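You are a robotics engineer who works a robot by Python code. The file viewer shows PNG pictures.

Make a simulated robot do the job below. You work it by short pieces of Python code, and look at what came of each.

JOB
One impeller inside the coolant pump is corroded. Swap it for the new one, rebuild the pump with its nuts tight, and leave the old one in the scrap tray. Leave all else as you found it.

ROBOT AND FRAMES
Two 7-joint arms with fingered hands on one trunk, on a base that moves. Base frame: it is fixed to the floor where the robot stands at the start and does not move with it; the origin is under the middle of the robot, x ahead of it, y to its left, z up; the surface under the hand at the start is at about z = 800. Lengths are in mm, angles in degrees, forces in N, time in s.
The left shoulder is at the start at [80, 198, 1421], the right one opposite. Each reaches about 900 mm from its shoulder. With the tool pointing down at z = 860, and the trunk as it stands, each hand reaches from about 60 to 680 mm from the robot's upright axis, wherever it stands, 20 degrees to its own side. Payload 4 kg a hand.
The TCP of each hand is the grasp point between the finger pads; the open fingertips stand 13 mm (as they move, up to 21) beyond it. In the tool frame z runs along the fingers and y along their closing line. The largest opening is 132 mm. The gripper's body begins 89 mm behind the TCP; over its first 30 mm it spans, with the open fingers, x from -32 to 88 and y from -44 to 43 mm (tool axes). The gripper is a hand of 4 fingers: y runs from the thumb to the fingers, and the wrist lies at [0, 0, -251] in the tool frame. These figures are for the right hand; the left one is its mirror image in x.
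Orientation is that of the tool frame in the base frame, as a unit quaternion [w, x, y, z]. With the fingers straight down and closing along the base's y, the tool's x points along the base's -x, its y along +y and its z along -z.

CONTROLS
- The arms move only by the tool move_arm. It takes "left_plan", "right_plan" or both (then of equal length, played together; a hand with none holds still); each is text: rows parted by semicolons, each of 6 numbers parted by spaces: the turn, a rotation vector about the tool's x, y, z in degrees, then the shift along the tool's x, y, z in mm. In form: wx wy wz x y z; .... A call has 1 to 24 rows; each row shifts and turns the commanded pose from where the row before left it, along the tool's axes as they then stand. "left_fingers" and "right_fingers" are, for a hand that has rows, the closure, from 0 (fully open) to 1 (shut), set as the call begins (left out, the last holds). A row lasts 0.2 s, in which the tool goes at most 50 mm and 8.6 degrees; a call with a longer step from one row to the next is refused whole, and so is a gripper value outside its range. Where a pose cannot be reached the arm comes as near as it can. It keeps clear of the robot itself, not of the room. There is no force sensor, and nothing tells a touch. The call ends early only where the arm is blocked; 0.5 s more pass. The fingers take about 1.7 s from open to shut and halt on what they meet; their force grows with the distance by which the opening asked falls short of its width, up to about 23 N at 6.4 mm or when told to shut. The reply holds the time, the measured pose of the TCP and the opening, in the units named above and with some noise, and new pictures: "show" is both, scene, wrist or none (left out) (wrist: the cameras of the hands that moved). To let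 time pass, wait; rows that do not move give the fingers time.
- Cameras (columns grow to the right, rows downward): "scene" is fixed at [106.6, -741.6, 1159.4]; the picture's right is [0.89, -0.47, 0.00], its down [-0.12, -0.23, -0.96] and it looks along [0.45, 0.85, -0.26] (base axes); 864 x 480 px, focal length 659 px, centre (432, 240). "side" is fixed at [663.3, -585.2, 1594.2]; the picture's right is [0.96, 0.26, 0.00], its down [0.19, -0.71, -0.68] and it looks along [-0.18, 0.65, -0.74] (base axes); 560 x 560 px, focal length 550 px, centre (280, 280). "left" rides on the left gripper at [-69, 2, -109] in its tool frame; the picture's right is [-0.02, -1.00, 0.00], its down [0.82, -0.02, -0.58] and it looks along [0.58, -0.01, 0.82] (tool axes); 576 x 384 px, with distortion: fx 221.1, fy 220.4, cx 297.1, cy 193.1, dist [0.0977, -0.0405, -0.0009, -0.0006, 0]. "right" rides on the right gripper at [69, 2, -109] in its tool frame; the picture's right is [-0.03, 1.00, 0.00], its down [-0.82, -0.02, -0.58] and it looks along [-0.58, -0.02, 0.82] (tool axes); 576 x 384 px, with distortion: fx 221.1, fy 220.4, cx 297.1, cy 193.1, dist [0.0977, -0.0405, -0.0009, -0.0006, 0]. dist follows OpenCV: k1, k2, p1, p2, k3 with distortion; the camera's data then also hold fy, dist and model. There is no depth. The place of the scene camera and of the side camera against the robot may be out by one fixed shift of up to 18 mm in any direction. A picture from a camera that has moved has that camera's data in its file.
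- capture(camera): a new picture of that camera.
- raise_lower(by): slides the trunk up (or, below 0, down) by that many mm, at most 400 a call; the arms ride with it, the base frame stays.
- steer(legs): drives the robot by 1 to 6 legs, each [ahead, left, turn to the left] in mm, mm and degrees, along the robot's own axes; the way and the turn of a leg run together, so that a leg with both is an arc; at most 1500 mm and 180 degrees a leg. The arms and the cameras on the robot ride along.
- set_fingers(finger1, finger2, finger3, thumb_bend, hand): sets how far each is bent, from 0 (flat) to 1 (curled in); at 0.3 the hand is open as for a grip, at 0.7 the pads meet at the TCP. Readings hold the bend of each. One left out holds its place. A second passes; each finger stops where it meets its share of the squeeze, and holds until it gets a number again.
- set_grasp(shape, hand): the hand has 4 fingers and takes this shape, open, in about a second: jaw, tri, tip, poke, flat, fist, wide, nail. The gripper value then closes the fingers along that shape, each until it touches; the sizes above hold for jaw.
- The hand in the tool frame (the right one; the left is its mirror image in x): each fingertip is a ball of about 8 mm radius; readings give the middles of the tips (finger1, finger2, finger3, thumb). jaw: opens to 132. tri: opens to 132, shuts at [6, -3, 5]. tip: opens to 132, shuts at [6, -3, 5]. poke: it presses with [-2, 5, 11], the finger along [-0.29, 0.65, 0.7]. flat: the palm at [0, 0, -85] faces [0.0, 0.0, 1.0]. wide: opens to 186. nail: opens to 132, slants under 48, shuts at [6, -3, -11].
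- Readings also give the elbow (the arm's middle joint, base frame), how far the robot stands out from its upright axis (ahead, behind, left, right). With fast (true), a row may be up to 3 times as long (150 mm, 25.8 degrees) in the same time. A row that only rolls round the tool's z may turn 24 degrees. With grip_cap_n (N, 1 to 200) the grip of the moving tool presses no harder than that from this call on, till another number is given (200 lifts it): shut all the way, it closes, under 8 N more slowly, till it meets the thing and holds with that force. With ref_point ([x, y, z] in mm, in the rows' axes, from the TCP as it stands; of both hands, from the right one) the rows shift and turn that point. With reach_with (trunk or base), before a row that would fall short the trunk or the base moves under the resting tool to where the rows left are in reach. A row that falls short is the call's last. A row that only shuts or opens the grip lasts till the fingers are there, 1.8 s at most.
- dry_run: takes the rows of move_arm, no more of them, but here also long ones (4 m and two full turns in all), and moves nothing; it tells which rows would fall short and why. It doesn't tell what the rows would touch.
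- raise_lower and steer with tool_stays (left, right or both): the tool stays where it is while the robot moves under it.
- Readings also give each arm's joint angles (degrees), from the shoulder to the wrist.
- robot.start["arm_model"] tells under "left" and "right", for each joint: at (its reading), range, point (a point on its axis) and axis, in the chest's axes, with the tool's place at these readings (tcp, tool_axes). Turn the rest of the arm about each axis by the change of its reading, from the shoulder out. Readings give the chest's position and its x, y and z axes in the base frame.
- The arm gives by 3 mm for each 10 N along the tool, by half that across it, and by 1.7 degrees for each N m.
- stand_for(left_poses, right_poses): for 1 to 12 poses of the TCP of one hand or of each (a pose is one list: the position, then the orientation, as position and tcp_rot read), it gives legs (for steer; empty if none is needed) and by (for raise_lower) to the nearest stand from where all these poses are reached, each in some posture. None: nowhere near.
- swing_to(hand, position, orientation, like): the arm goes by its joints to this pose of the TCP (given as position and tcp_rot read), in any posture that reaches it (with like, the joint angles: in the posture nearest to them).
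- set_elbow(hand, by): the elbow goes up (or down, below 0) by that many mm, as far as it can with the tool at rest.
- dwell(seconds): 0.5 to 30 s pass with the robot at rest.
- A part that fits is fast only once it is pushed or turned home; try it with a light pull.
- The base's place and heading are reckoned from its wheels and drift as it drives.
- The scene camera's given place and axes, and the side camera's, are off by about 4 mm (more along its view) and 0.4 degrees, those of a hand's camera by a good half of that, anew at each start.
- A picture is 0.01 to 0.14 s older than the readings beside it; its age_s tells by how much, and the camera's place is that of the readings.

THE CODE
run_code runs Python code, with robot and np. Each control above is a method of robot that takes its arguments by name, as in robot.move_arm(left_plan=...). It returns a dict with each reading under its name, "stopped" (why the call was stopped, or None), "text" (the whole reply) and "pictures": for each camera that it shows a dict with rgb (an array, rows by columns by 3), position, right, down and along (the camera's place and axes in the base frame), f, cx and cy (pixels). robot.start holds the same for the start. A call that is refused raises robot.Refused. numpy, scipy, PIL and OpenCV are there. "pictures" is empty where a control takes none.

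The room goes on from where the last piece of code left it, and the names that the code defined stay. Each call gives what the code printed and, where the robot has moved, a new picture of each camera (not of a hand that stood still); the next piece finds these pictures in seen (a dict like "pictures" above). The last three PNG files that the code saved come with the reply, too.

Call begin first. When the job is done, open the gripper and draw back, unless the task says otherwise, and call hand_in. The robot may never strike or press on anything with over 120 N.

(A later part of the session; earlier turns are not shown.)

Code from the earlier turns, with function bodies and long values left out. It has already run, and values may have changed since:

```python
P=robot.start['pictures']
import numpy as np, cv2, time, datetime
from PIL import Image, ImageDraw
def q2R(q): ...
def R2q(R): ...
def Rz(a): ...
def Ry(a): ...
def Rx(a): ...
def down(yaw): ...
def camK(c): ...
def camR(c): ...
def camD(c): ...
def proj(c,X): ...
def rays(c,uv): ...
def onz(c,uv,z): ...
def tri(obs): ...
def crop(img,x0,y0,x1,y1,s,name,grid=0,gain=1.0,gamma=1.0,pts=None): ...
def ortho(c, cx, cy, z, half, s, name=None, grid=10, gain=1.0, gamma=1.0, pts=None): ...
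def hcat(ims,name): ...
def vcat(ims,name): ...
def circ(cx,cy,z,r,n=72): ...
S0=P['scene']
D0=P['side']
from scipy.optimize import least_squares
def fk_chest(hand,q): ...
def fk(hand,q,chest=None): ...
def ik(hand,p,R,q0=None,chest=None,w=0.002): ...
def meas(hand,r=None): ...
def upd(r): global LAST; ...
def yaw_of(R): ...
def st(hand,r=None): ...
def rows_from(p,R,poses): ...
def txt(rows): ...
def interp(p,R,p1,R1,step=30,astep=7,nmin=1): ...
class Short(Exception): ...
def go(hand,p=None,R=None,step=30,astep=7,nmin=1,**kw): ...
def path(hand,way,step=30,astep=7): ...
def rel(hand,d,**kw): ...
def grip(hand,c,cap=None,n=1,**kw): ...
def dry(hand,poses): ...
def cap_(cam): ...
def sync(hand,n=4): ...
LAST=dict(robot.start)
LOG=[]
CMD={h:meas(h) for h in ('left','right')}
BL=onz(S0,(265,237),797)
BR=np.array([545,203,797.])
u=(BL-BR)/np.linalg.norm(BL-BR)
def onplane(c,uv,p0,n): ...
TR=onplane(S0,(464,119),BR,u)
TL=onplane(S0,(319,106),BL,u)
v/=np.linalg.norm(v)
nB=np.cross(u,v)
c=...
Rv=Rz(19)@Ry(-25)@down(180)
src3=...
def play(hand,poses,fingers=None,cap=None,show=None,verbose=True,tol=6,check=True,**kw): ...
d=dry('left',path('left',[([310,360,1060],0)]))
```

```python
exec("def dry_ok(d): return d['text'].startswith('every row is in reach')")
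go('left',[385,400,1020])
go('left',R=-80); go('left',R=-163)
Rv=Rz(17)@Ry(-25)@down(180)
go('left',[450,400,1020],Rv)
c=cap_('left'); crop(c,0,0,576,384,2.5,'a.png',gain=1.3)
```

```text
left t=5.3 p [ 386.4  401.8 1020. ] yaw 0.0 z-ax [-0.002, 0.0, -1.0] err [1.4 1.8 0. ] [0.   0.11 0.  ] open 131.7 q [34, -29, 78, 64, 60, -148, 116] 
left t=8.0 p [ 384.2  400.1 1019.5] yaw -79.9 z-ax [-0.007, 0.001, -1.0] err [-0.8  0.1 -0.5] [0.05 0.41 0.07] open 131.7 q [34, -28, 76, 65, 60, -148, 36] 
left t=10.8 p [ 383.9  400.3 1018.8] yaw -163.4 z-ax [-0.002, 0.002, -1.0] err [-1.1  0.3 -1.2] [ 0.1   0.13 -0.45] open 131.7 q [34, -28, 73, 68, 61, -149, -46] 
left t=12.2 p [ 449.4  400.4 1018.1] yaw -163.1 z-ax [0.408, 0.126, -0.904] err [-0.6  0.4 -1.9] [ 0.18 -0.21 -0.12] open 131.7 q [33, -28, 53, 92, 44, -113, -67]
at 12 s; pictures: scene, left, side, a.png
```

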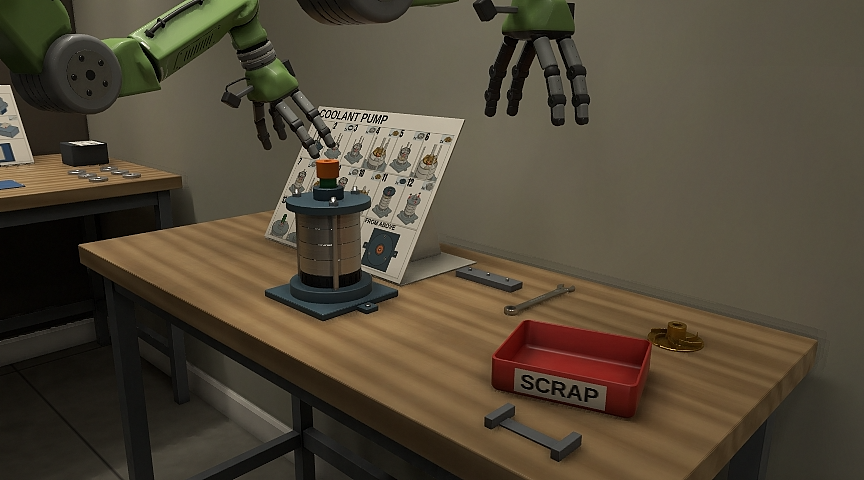

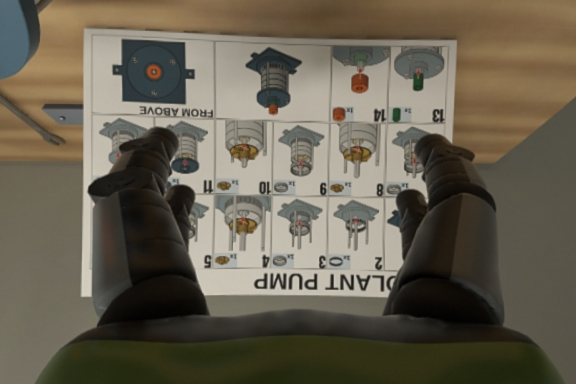

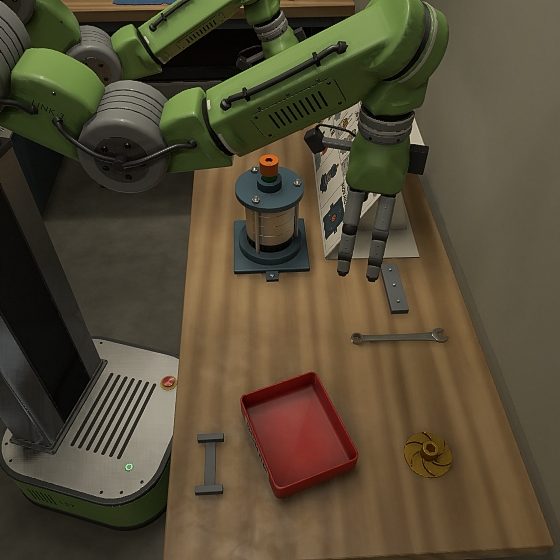

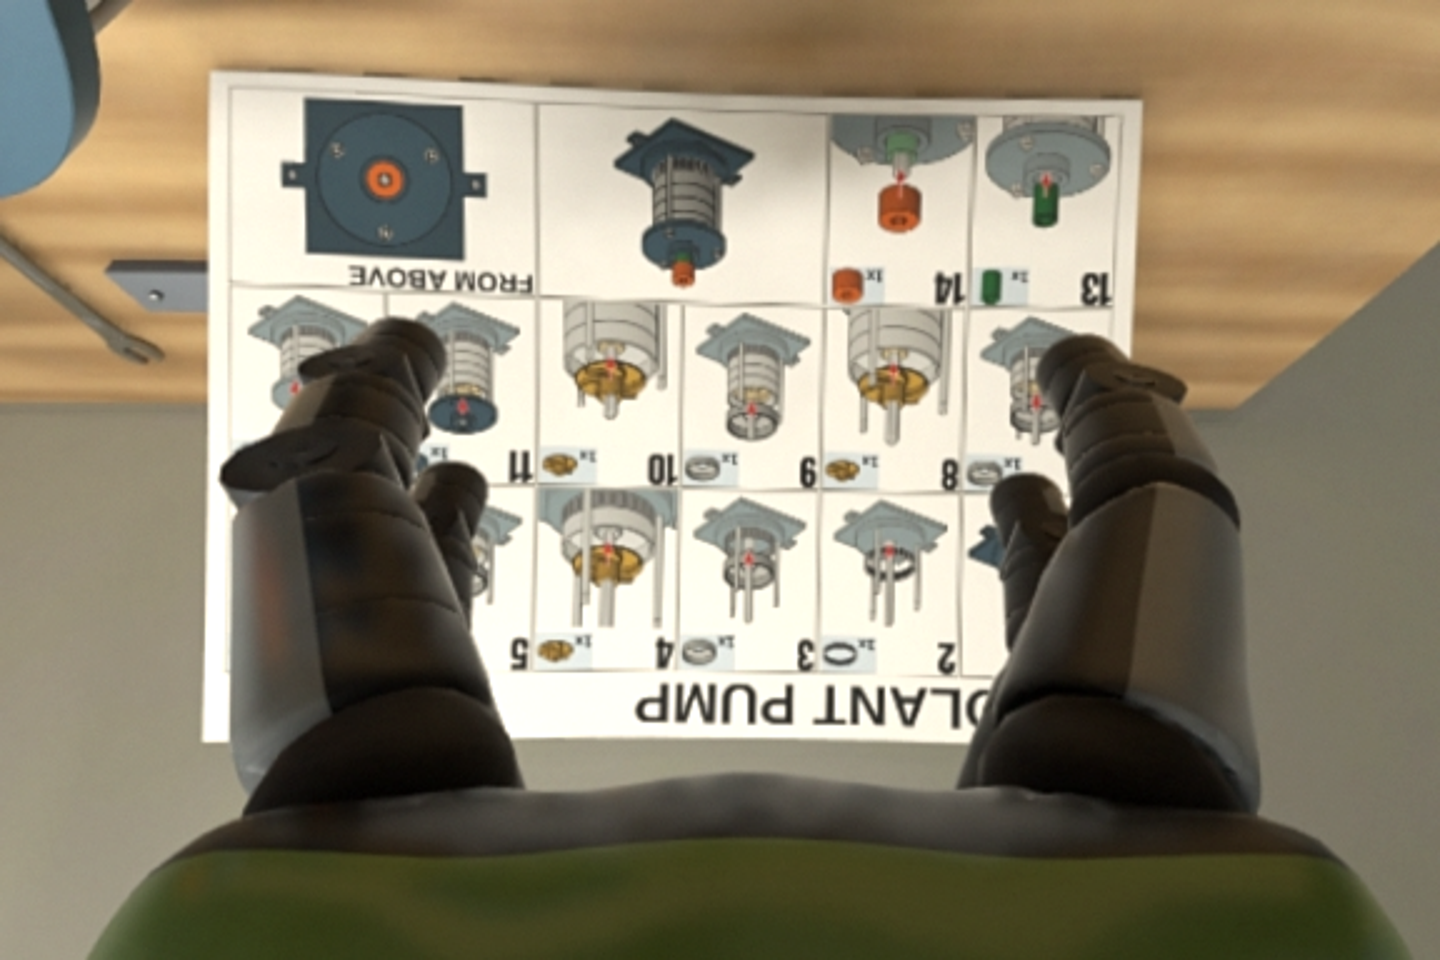

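```python
cB=c
uv=np.array([(84,28.5),(456.5,40),(81,296.5)])  # BR, BL, TR
def bf(x):
    BRp=x[:3]; yaw,tilt=x[3:5]
    uu=Rz(yaw)@np.array([0,1,0.]); vv=Rz(yaw)@Ry(tilt)@np.array([0,0,1.])
    return BRp,uu,vv
def f(x):
    b,uu,vv=bf(x); return np.r_[(proj(cB,[b,b+uu*425,b+vv*302])-uv).ravel()]
s=least_squares(f,[545,203,797,17,30]); print(s.x,s.fun)
BRp,uB,vB=bf(s.x); nB=np.cross(vB,uB); print(nB)
def board(c,u0,u1,v0,v1,s,name=None,gain=1.0):
    U,V=np.meshgrid(np.arange(u1,u0,-1/s),np.arange(v1,v0,-1/s))
    X=BRp+U.reshape(-1,1)*uB+V.reshape(-1,1)*vB
    w=proj(c,X).astype(np.float32)
    a=cv2.remap(c['rgb'].astype(np.uint8),w[:,0].reshape(U.shape),w[:,1].reshape(U.shape),cv2.INTER_CUBIC)
    im=Image.fromarray(np.clip(a*gain,0,255).astype(np.uint8))
    if name: im.save(name)
    return im
board(cB,0,425,0,302,3,'a.png')
print((meas('left')[0]-BRp)@nB)
```

```text
[551.78 177.54 800.26  16.97  29.95] [-0.16  0.58  0.54  0.19 -0.37 -0.77]
[-0.83 -0.25  0.5 ]
137.2340266457585
at 12 s; pictures: a.png
```

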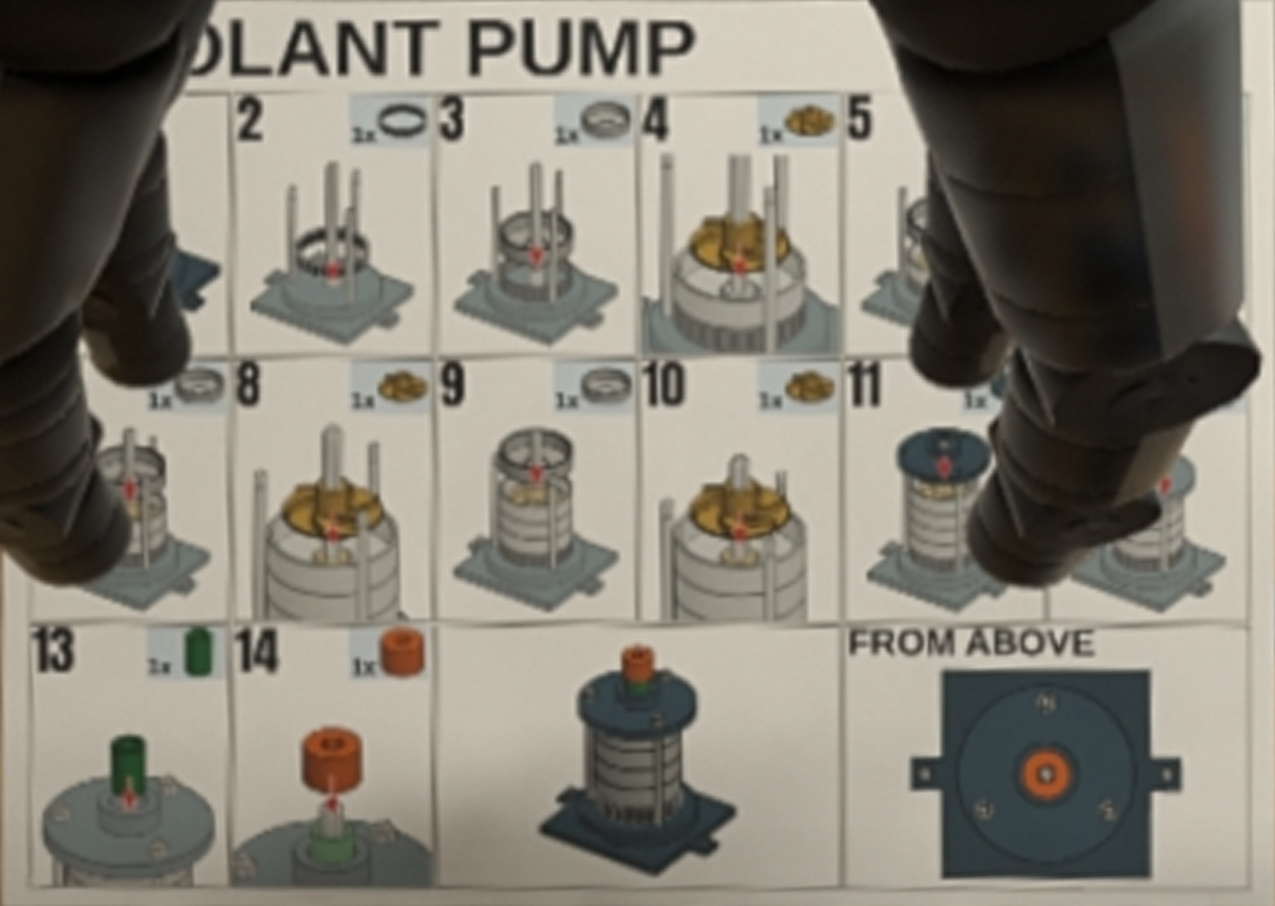

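```python
Rv2=Rz(17)@Ry(-50)@down(180)
ims=[]
for uu_ in (215,330,140):
    p=BRp+uu_*uB+255*vB+60*nB
    go('left',p,Rv2)
    c=cap_('left'); ims.append(board(c,max(0,uu_-150),min(425,uu_+120),80,285,4.5,gain=1.15))
ims[0].save('a.png'); ims[1].save('b.png'); ims[2].save('c.png')
```

```text
left t=13.5 p [ 561.   406.2 1049.3] yaw -163.4 z-ax [0.733, 0.222, -0.643] err [-0.06  1.04 -1.86] [ 0.19  0.06 -0.29] open 131.7 q [27, -20, 41, 93, 30, -76, -80] 
left t=14.7 p [ 525.6  514.8 1050.5] yaw -163.5 z-ax [0.735, 0.218, -0.642] err [-1.89 -0.35 -0.66] [ 0.05 -0.07 -0.49] open 131.7 q [45, -13, 40, 86, 46, -80, -96] 
left t=16.7 p [ 581.5  333.8 1050.3] yaw -163.1 z-ax [0.734, 0.226, -0.641] err [-1.45  0.37 -0.86] [ 0.22 -0.09 -0.03] open 131.7 q [14, -22, 42, 93, 18, -75, -66]
at 17 s; pictures: scene, left, side, a.png, b.png, c.png
```

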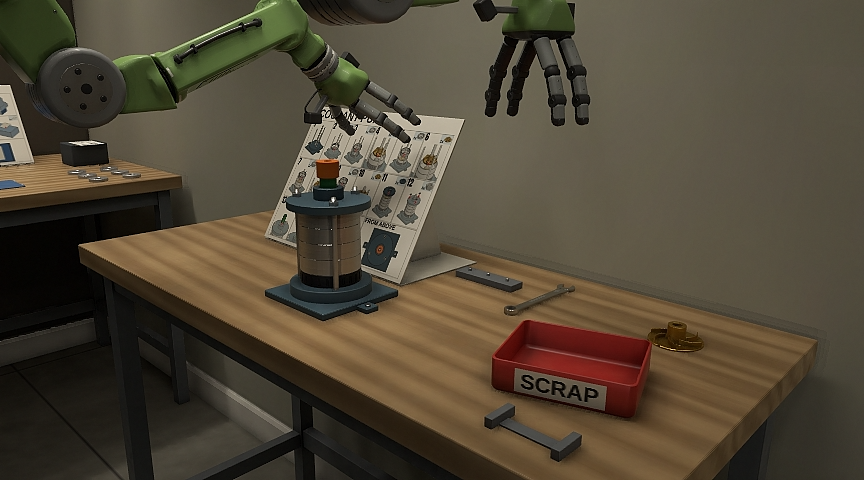

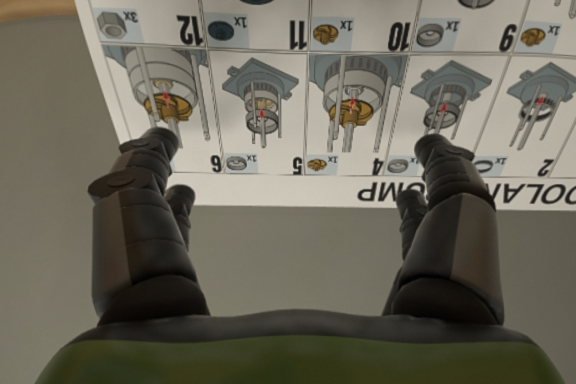

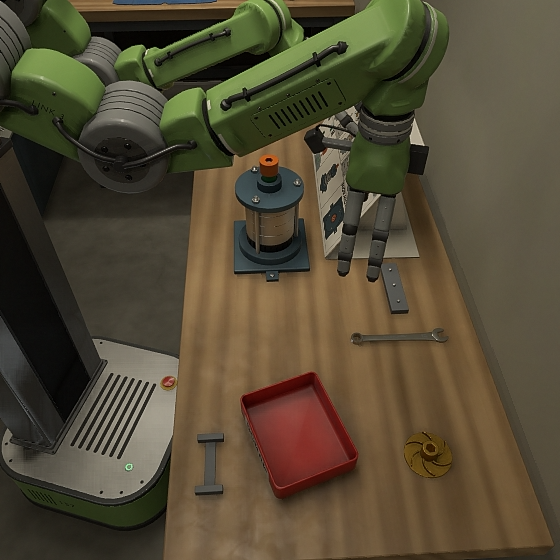

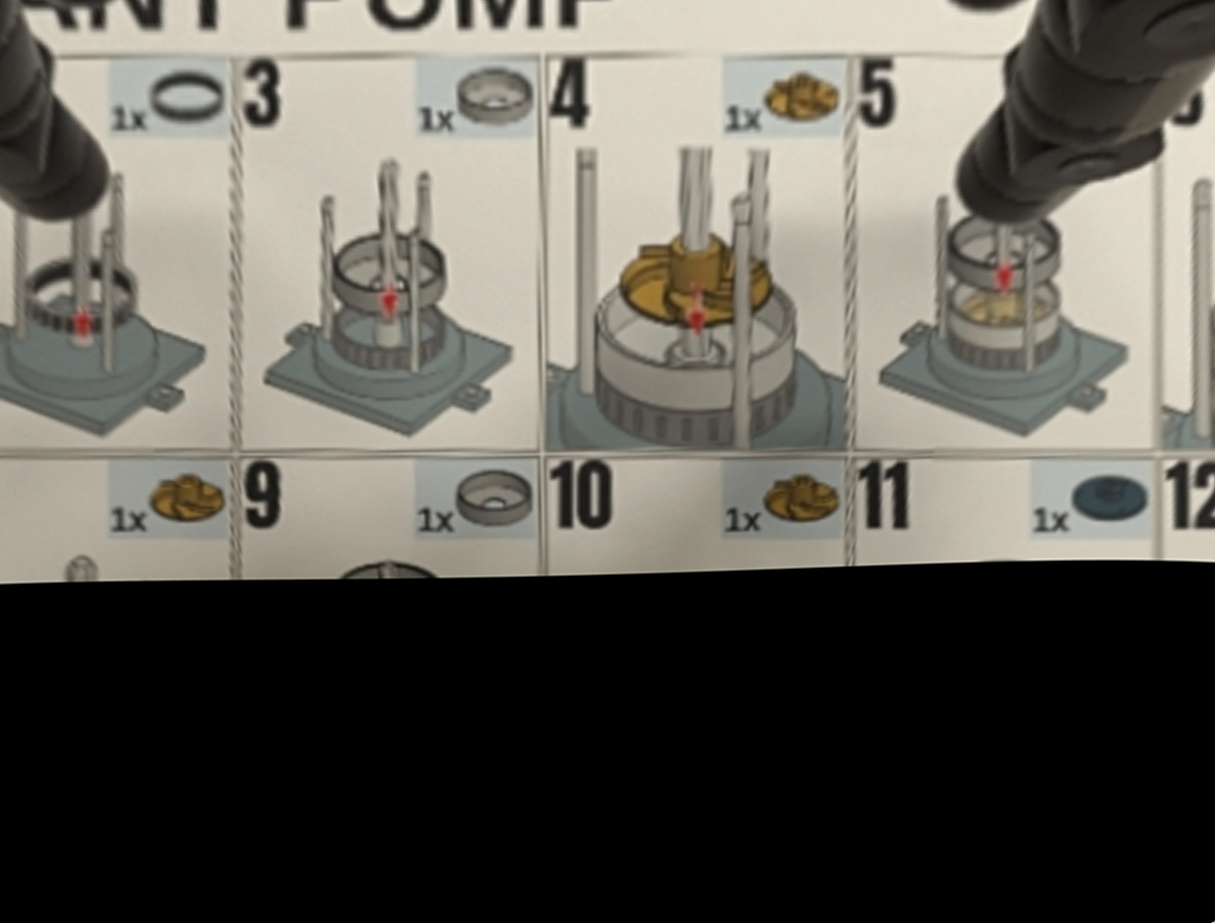

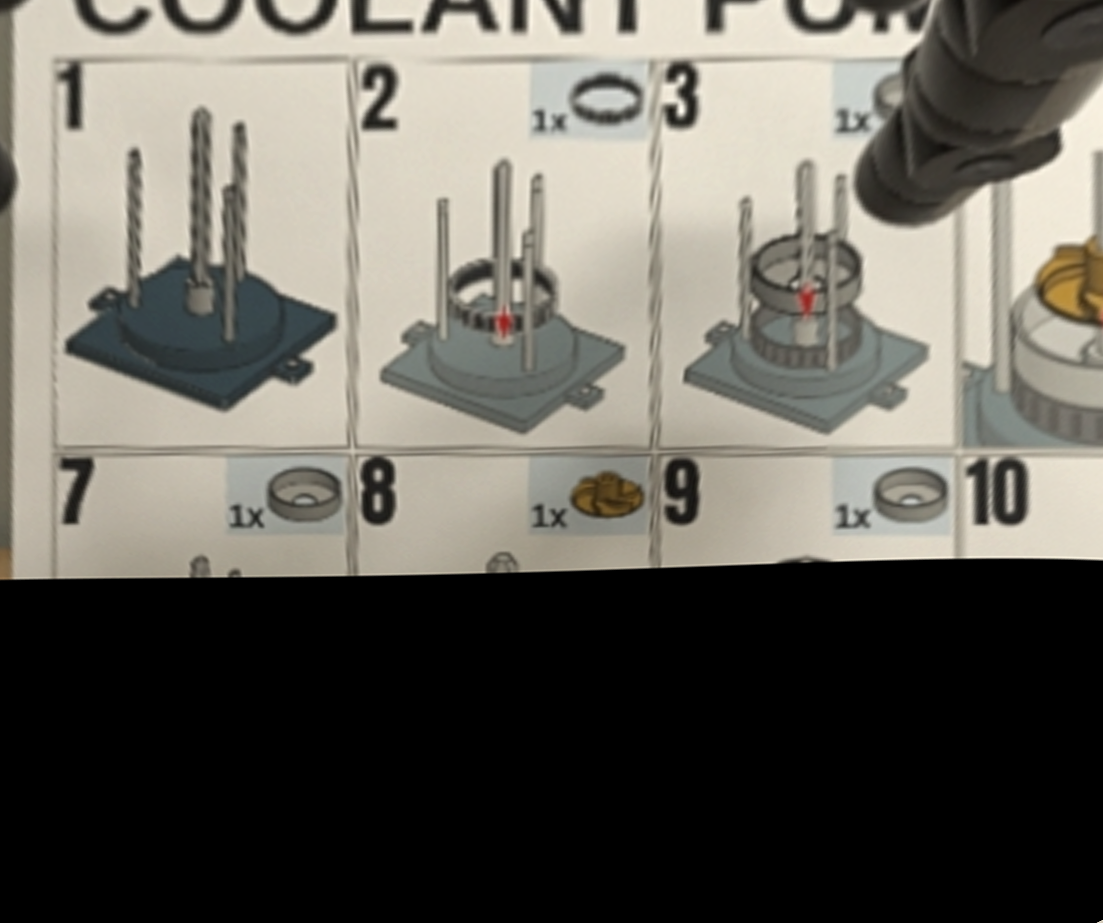

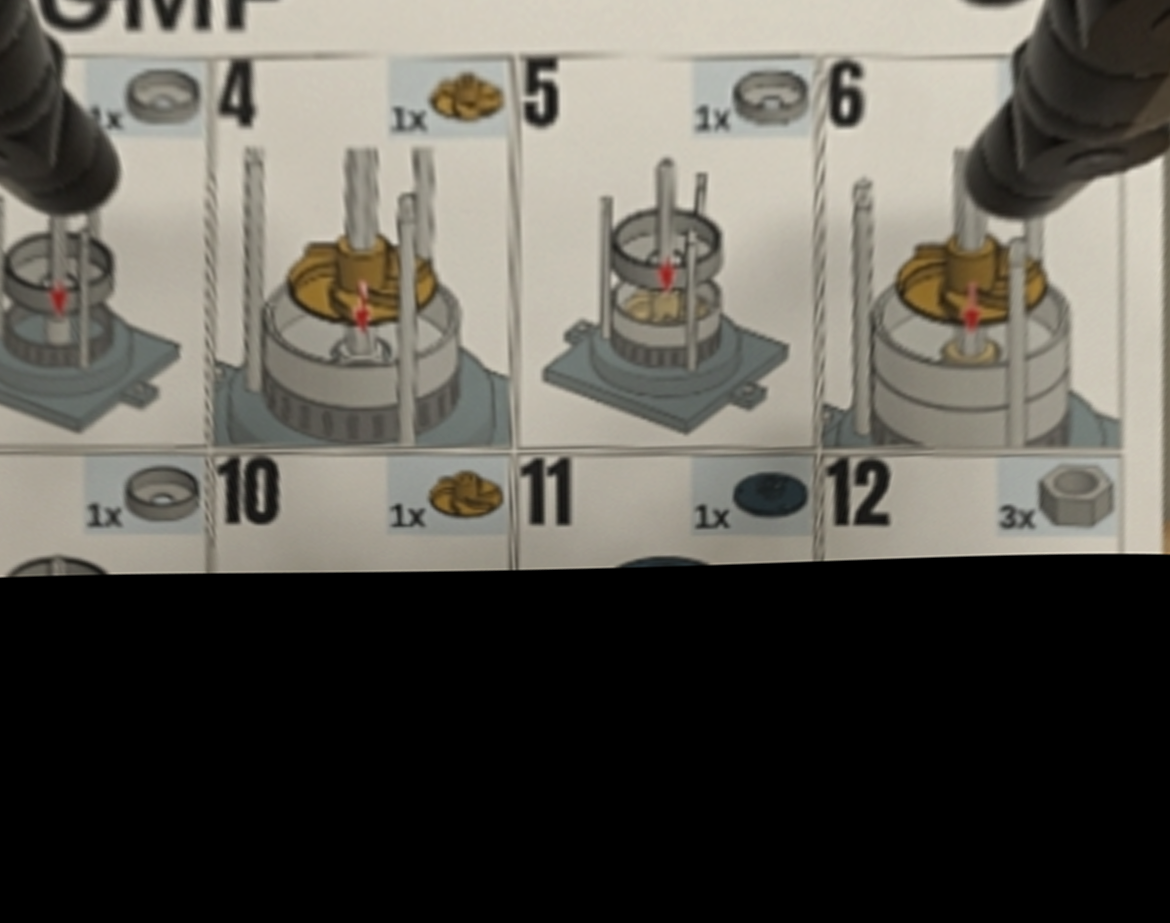

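```python
go('left',[450,380,1050],Rz(17)@Ry(-25)@down(180))
a=ortho(P['left'],0,0,0,900,0.55,grid=200,gain=2.0)
b=ortho(P['right'],600,-400,0,900,0.55,grid=200,gain=2.0)
a.save('a.png'); b.save('b.png')
ortho(D0,0,0,250,700,0.7,'c.png',grid=100,gain=1.8)
```

```text
left t=18.2 p [ 448.5  378.9 1049.1] yaw -163.4 z-ax [0.41, 0.121, -0.904] err [-1.5 -1.1 -0.9] [ 0.02 -0.34 -0.39] open 131.7 q [30, -31, 58, 94, 46, -120, -60]
at 18 s; pictures: scene, left, side, a.png, b.png, c.png
```

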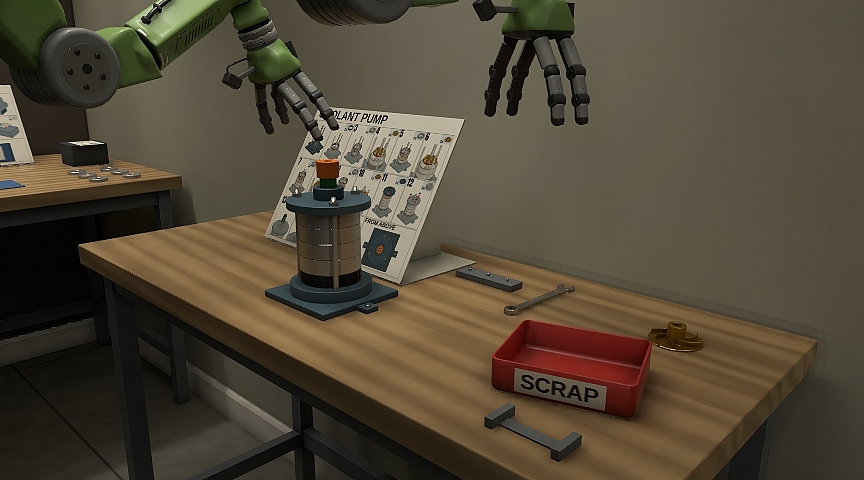

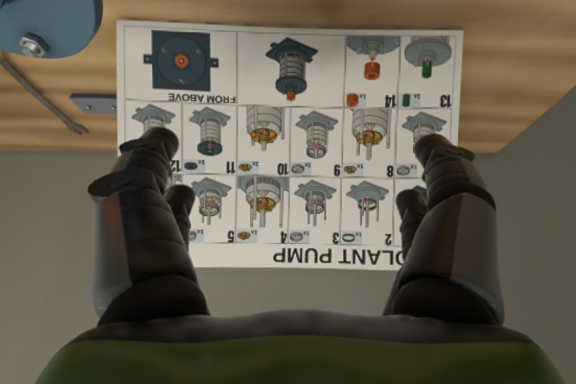

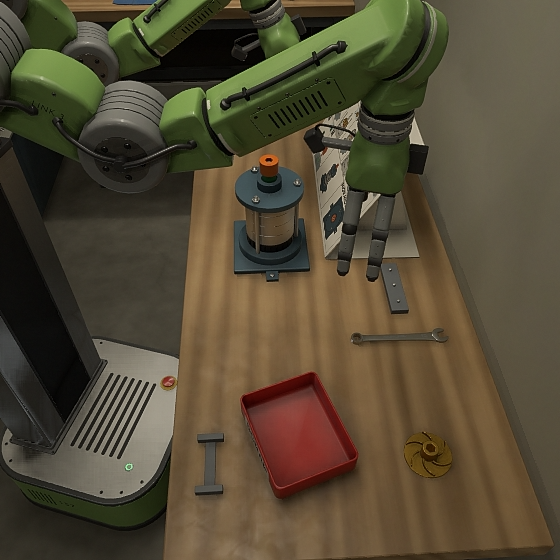

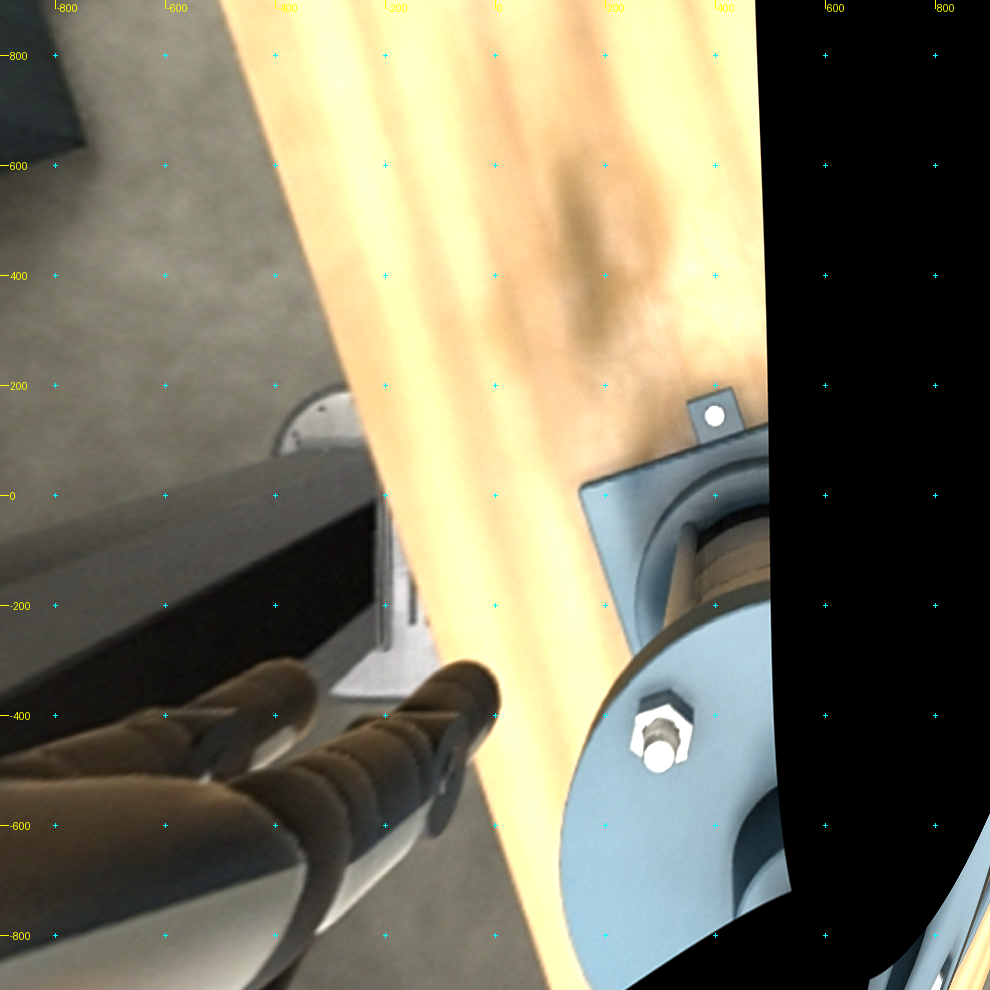

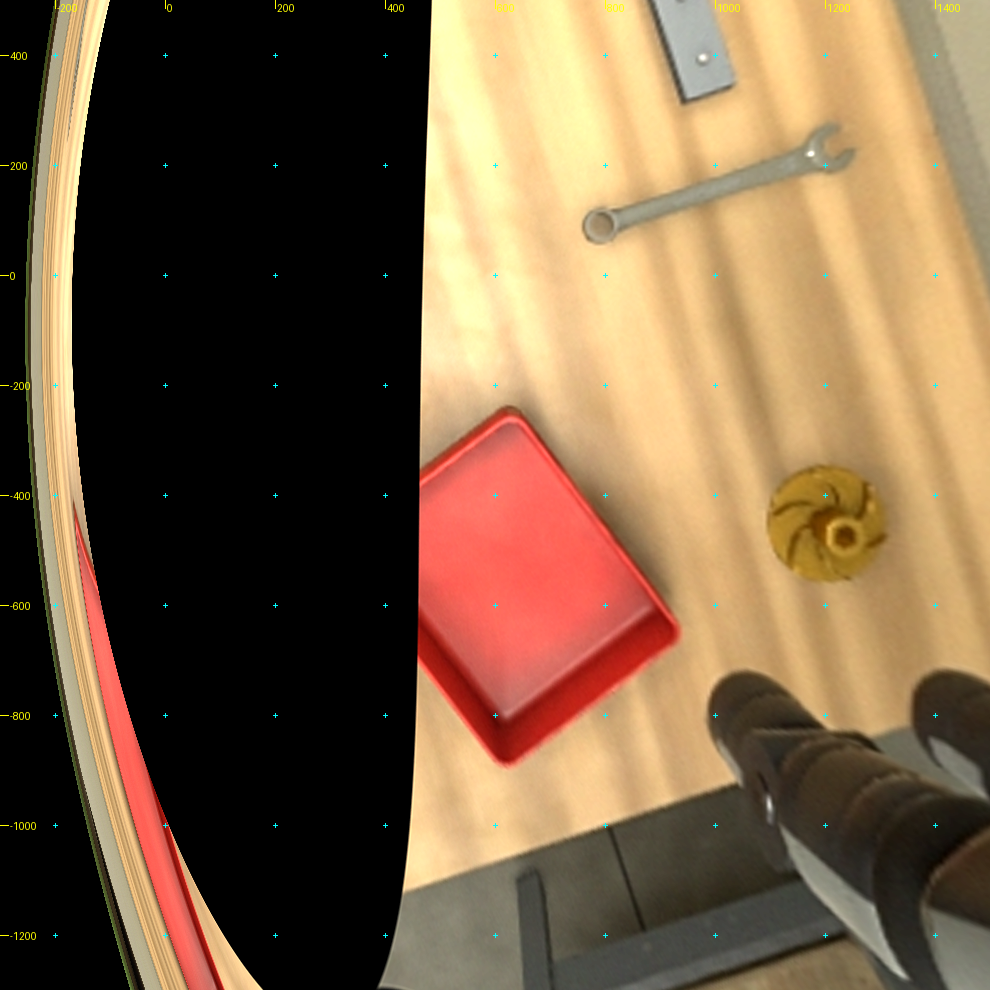

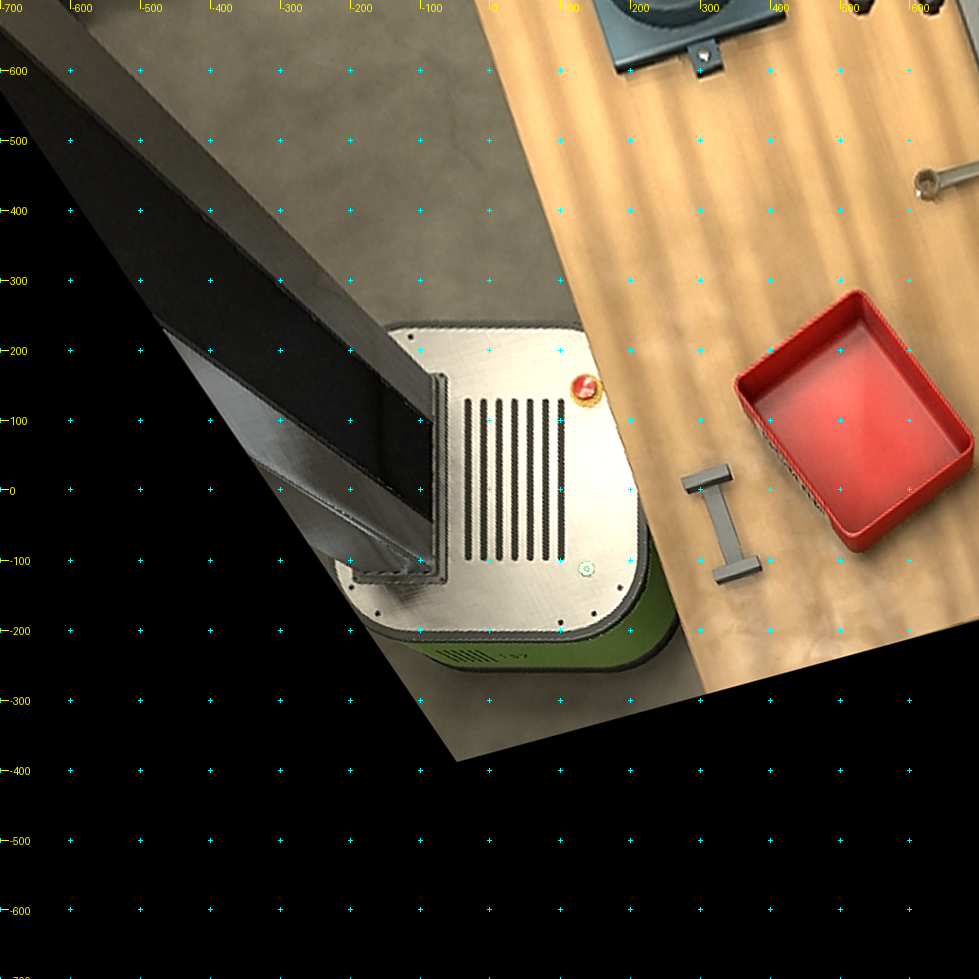

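```python
go('right',[510,-260,1075],0)
go('right',R=-70)
go('right',R=-135)
c=cap_('right'); ortho(c,0,-400,0,800,0.6,'a.png',grid=200,gain=1.8)
```

```text
right t=21.2 p [ 506.4 -262.4 1078.9] yaw 0.0 z-ax [-0.002, 0.002, -1.0] err [-3.6 -2.4  3.9] [ 0.11  0.11 -0.  ] open 131.6 q [9, -12, 81, 44, 119, 149, 20] 
right t=24.1 p [ 505.1 -262.1 1075. ] yaw -70.2 z-ax [-0.002, -0.003, -1.0] err [-4.9 -2.1  0. ] [-0.19  0.13 -0.21] open 131.6 q [9, -12, 80, 46, 118, 151, 89] 
right t=26.6 p [ 507.  -262.2 1076.6] yaw -135.0 z-ax [-0.002, -0.001, -1.0] err [-3.  -2.2  1.6] [-0.04  0.11  0.03] open 131.6 q [9, -10, 76, 49, 114, 154, 151]
at 27 s; pictures: scene, right, left, side, a.png
```

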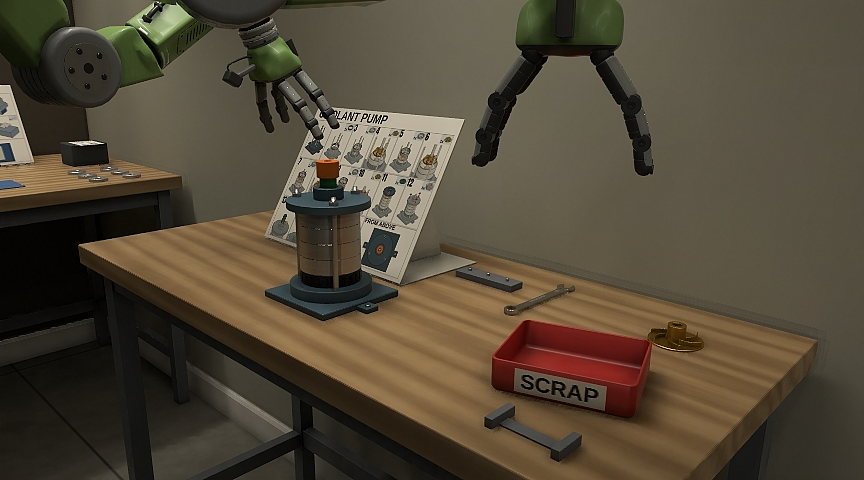

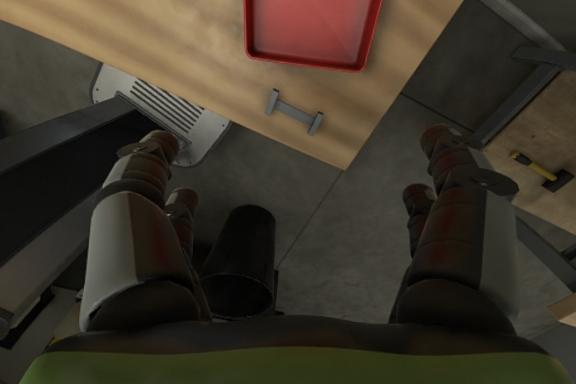

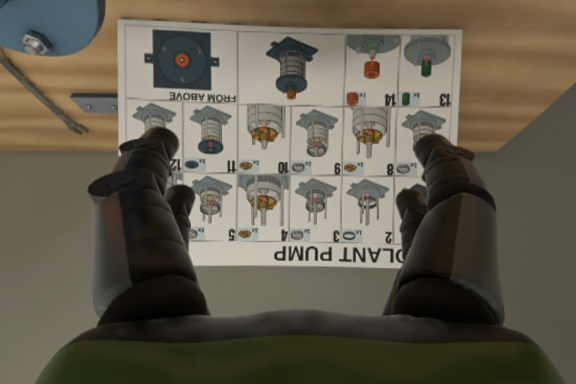

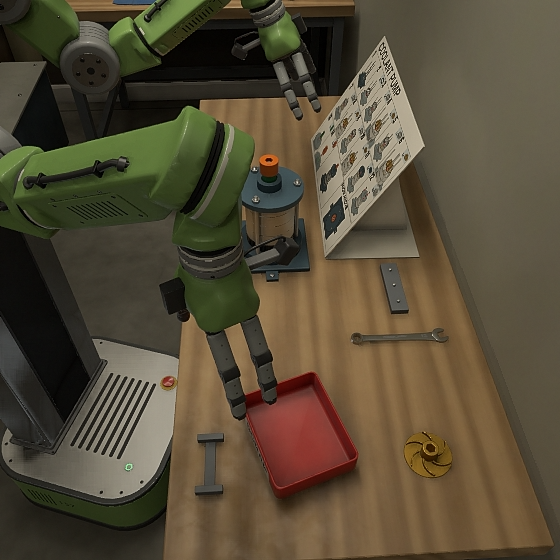

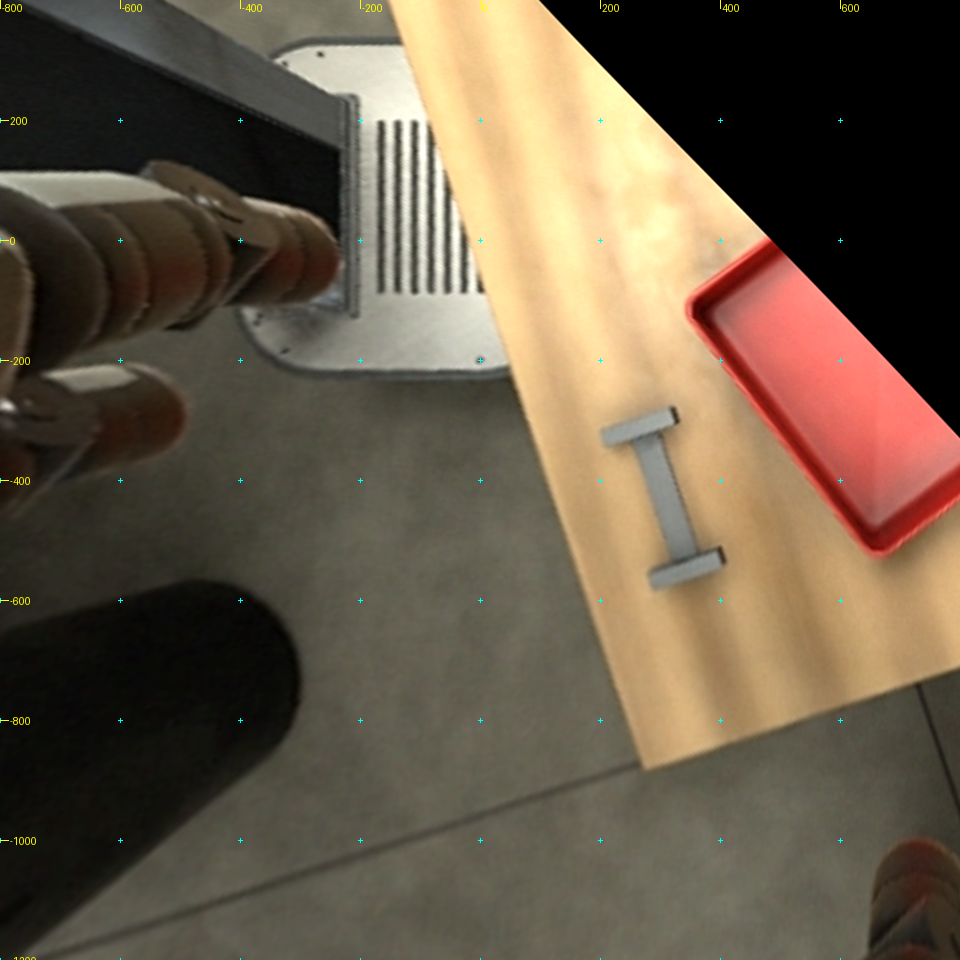

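```python
upd(robot.dwell(seconds=1)); st('right'); st('left')
go('right',R=-20)
r=upd(robot.steer(legs=[[0,0,40],[-37,-135,0]])); print(r['text'])
CMD={h:meas(h) for h in ('left','right')}
```

```text
right t=27.6 p [ 506.7 -262.4 1076.7] yaw -134.8 z-ax [-0.002, -0.001, -1.0] err [-3.3 -2.4  1.7] [-0.04  0.11  0.18] open 131.6 q [9, -10, 76, 49, 114, 154, 151] 
left t=27.6 p [ 448.9  378.8 1052.8] yaw -163.3 z-ax [0.408, 0.121, -0.905] err [-1.1 -1.2  2.8] [-0.02 -0.24 -0.28] open 131.7 q [30, -28, 53, 97, 47, -120, -60] 
right t=31.3 p [ 506.6 -262.4 1076.2] yaw -19.7 z-ax [-0.0, -0.002, -1.0] err [-3.4 -2.4  1.2] [-0.11  0.02  0.3 ] open 131.6 q [9, -14, 90, 35, 124, 142, 46] 
time: 35.2
left_position: [164.4, 447.3, 1050.6]
left_tcp_rot: [-0.104, 0.86, 0.461, 0.19]
left_opening: 131.7
left_shape: jaw
left_bend: [0.3, 0.3, 0.3, 0.3]
left_fingertips: [[-17.3, 74.2, 5.3], [18.6, 73.9, 4.2], [17.7, -74.3, 4.9], [-17.9, -73.3, 5.1]]
left_joint angles: [29.4, -28.3, 54.8, 95.9, 46.7, -121.0, -59.4]
left_elbow: [6.3, 98.3, 1145.9]
right_position: [619.8, -11.8, 1073.0]
right_tcp_rot: [0.0, -0.171, 0.985, 0.0]
right_opening: 131.6
right_shape: jaw
right_bend: [0.3, 0.3, 0.3, 0.3]
right_fingertips: [[18.0, 74.2, 4.6], [-18.0, 73.3, 5.9], [-18.0, -73.7, 5.5], [17.6, -74.4, 5.3]]
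right_joint angles: [8.7, -13.9, 89.0, 34.8, 124.6, 141.9, 45.9]
right_elbow: [358.5, -163.9, 1259.6]
trunk travel left (down, up): [-837.0, 3.0]
robot x, y, heading: [60.8, -133.9, 39.4]
stands out: [566.0, 275.0, 465.0, 351.0]
chest position: [62.4, -132.1, 1427.2]
chest axes: [[0.7701, 0.6379, -0.0011], [-0.6379, 0.7701, 0.0015], [0.0018, -0.0005, 1.0]]
at 35 s; pictures: scene, right, left, side
```

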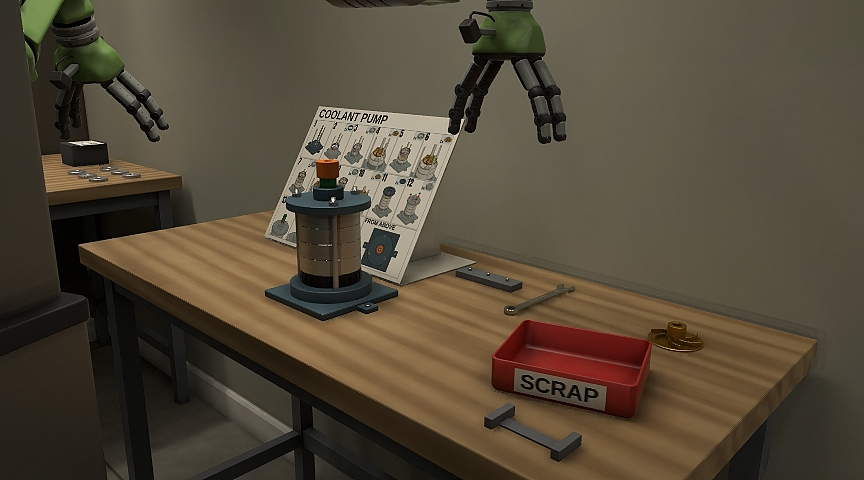

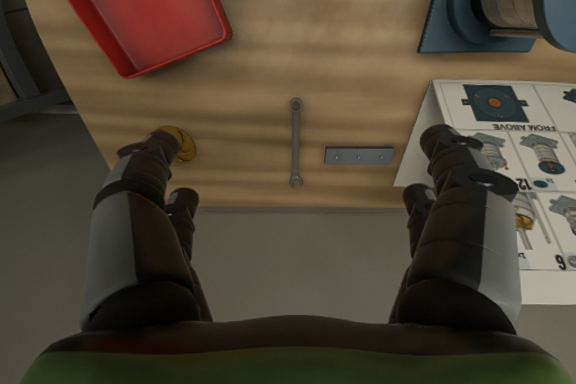

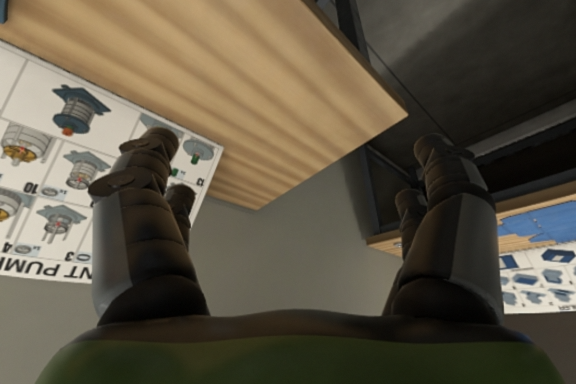

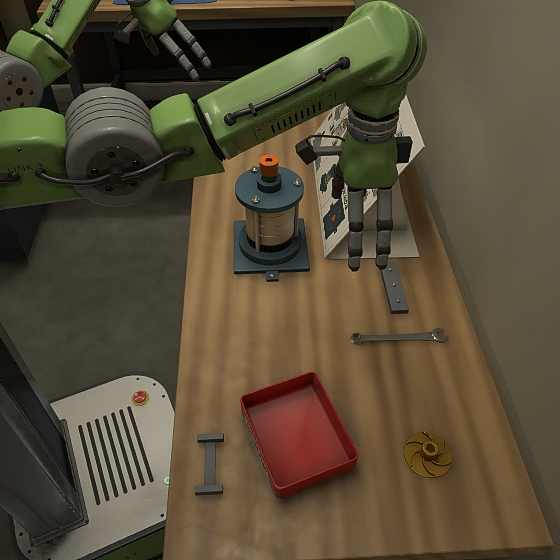

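```python
def snap(hand,tag=None,n=1):
    cs=[cap_(hand) for i in range(n)]; c=dict(cs[0])
    if n>1: c['rgb']=np.mean([x['rgb'].astype(float) for x in cs],0).round().astype(np.uint8)
    c['tcp']=meas(hand); c['q']=list(LAST[hand+'_joint angles']); c['hand']=hand; c['cmd']=CMD[hand]
    if tag: V[tag]=c
    return c
V={}
go('right',[433,150,1075],20,tol=8)
go('right',[433,188,1065],20,tol=8)
ims=[]
for yw in (20,80,140,200):
    go('right',R=yw,tol=8); c=snap('right','p%d'%yw); ims.append(crop(c,0,0,576,384,1.3,None,gain=1.3))
vcat([hcat(ims[:2],None),hcat(ims[2:],None)],'a.png')
```

```text
right t=38.2 p [ 432.2  150.8 1078.5] yaw 19.7 z-ax [0.001, -0.004, -1.0] err [-0.8  0.8  3.5] [-0.23 -0.04 -0.3 ] open 131.6 q [-25, -13, 83, 45, 114, 154, 69] 
right t=39.2 p [ 432.1  188.4 1068. ] yaw 19.7 z-ax [0.001, -0.004, -1.0] err [-0.9  0.4  3. ] [-0.23 -0.04 -0.3 ] open 131.6 q [-27, -3, 75, 41, 120, 148, 76] 
right t=39.6 p [ 432.1  188.9 1067.7] yaw 19.7 z-ax [0.001, -0.004, -1.0] err [-0.9  0.9  2.7] [-0.23 -0.04 -0.3 ] open 131.6 q [-27, -3, 75, 41, 120, 148, 76] 
right t=41.8 p [ 432.   190.2 1068. ] yaw 79.9 z-ax [0.0, 0.003, -1.0] err [-1.   2.2  3. ] [ 0.16 -0.01 -0.07] open 131.6 q [-27, -5, 84, 30, 127, 139, 23] 
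right t=44.0 p [ 431.7  189.6 1067.4] yaw 140.0 z-ax [0.001, -0.003, -1.0] err [-1.3  1.6  2.4] [-0.15 -0.07  0.01] open 131.6 q [-27, -5, 87, 26, 128, 137, -35] 
right t=46.2 p [ 432.2  189.8 1068.3] yaw -159.9 z-ax [0.0, -0.002, -1.0] err [-0.8  1.8  3.3] [-0.11 -0.02  0.15] open 131.6 q [-27, -5, 90, 23, 129, 136, -95]
at 46 s; pictures: scene, right, side, a.png
```

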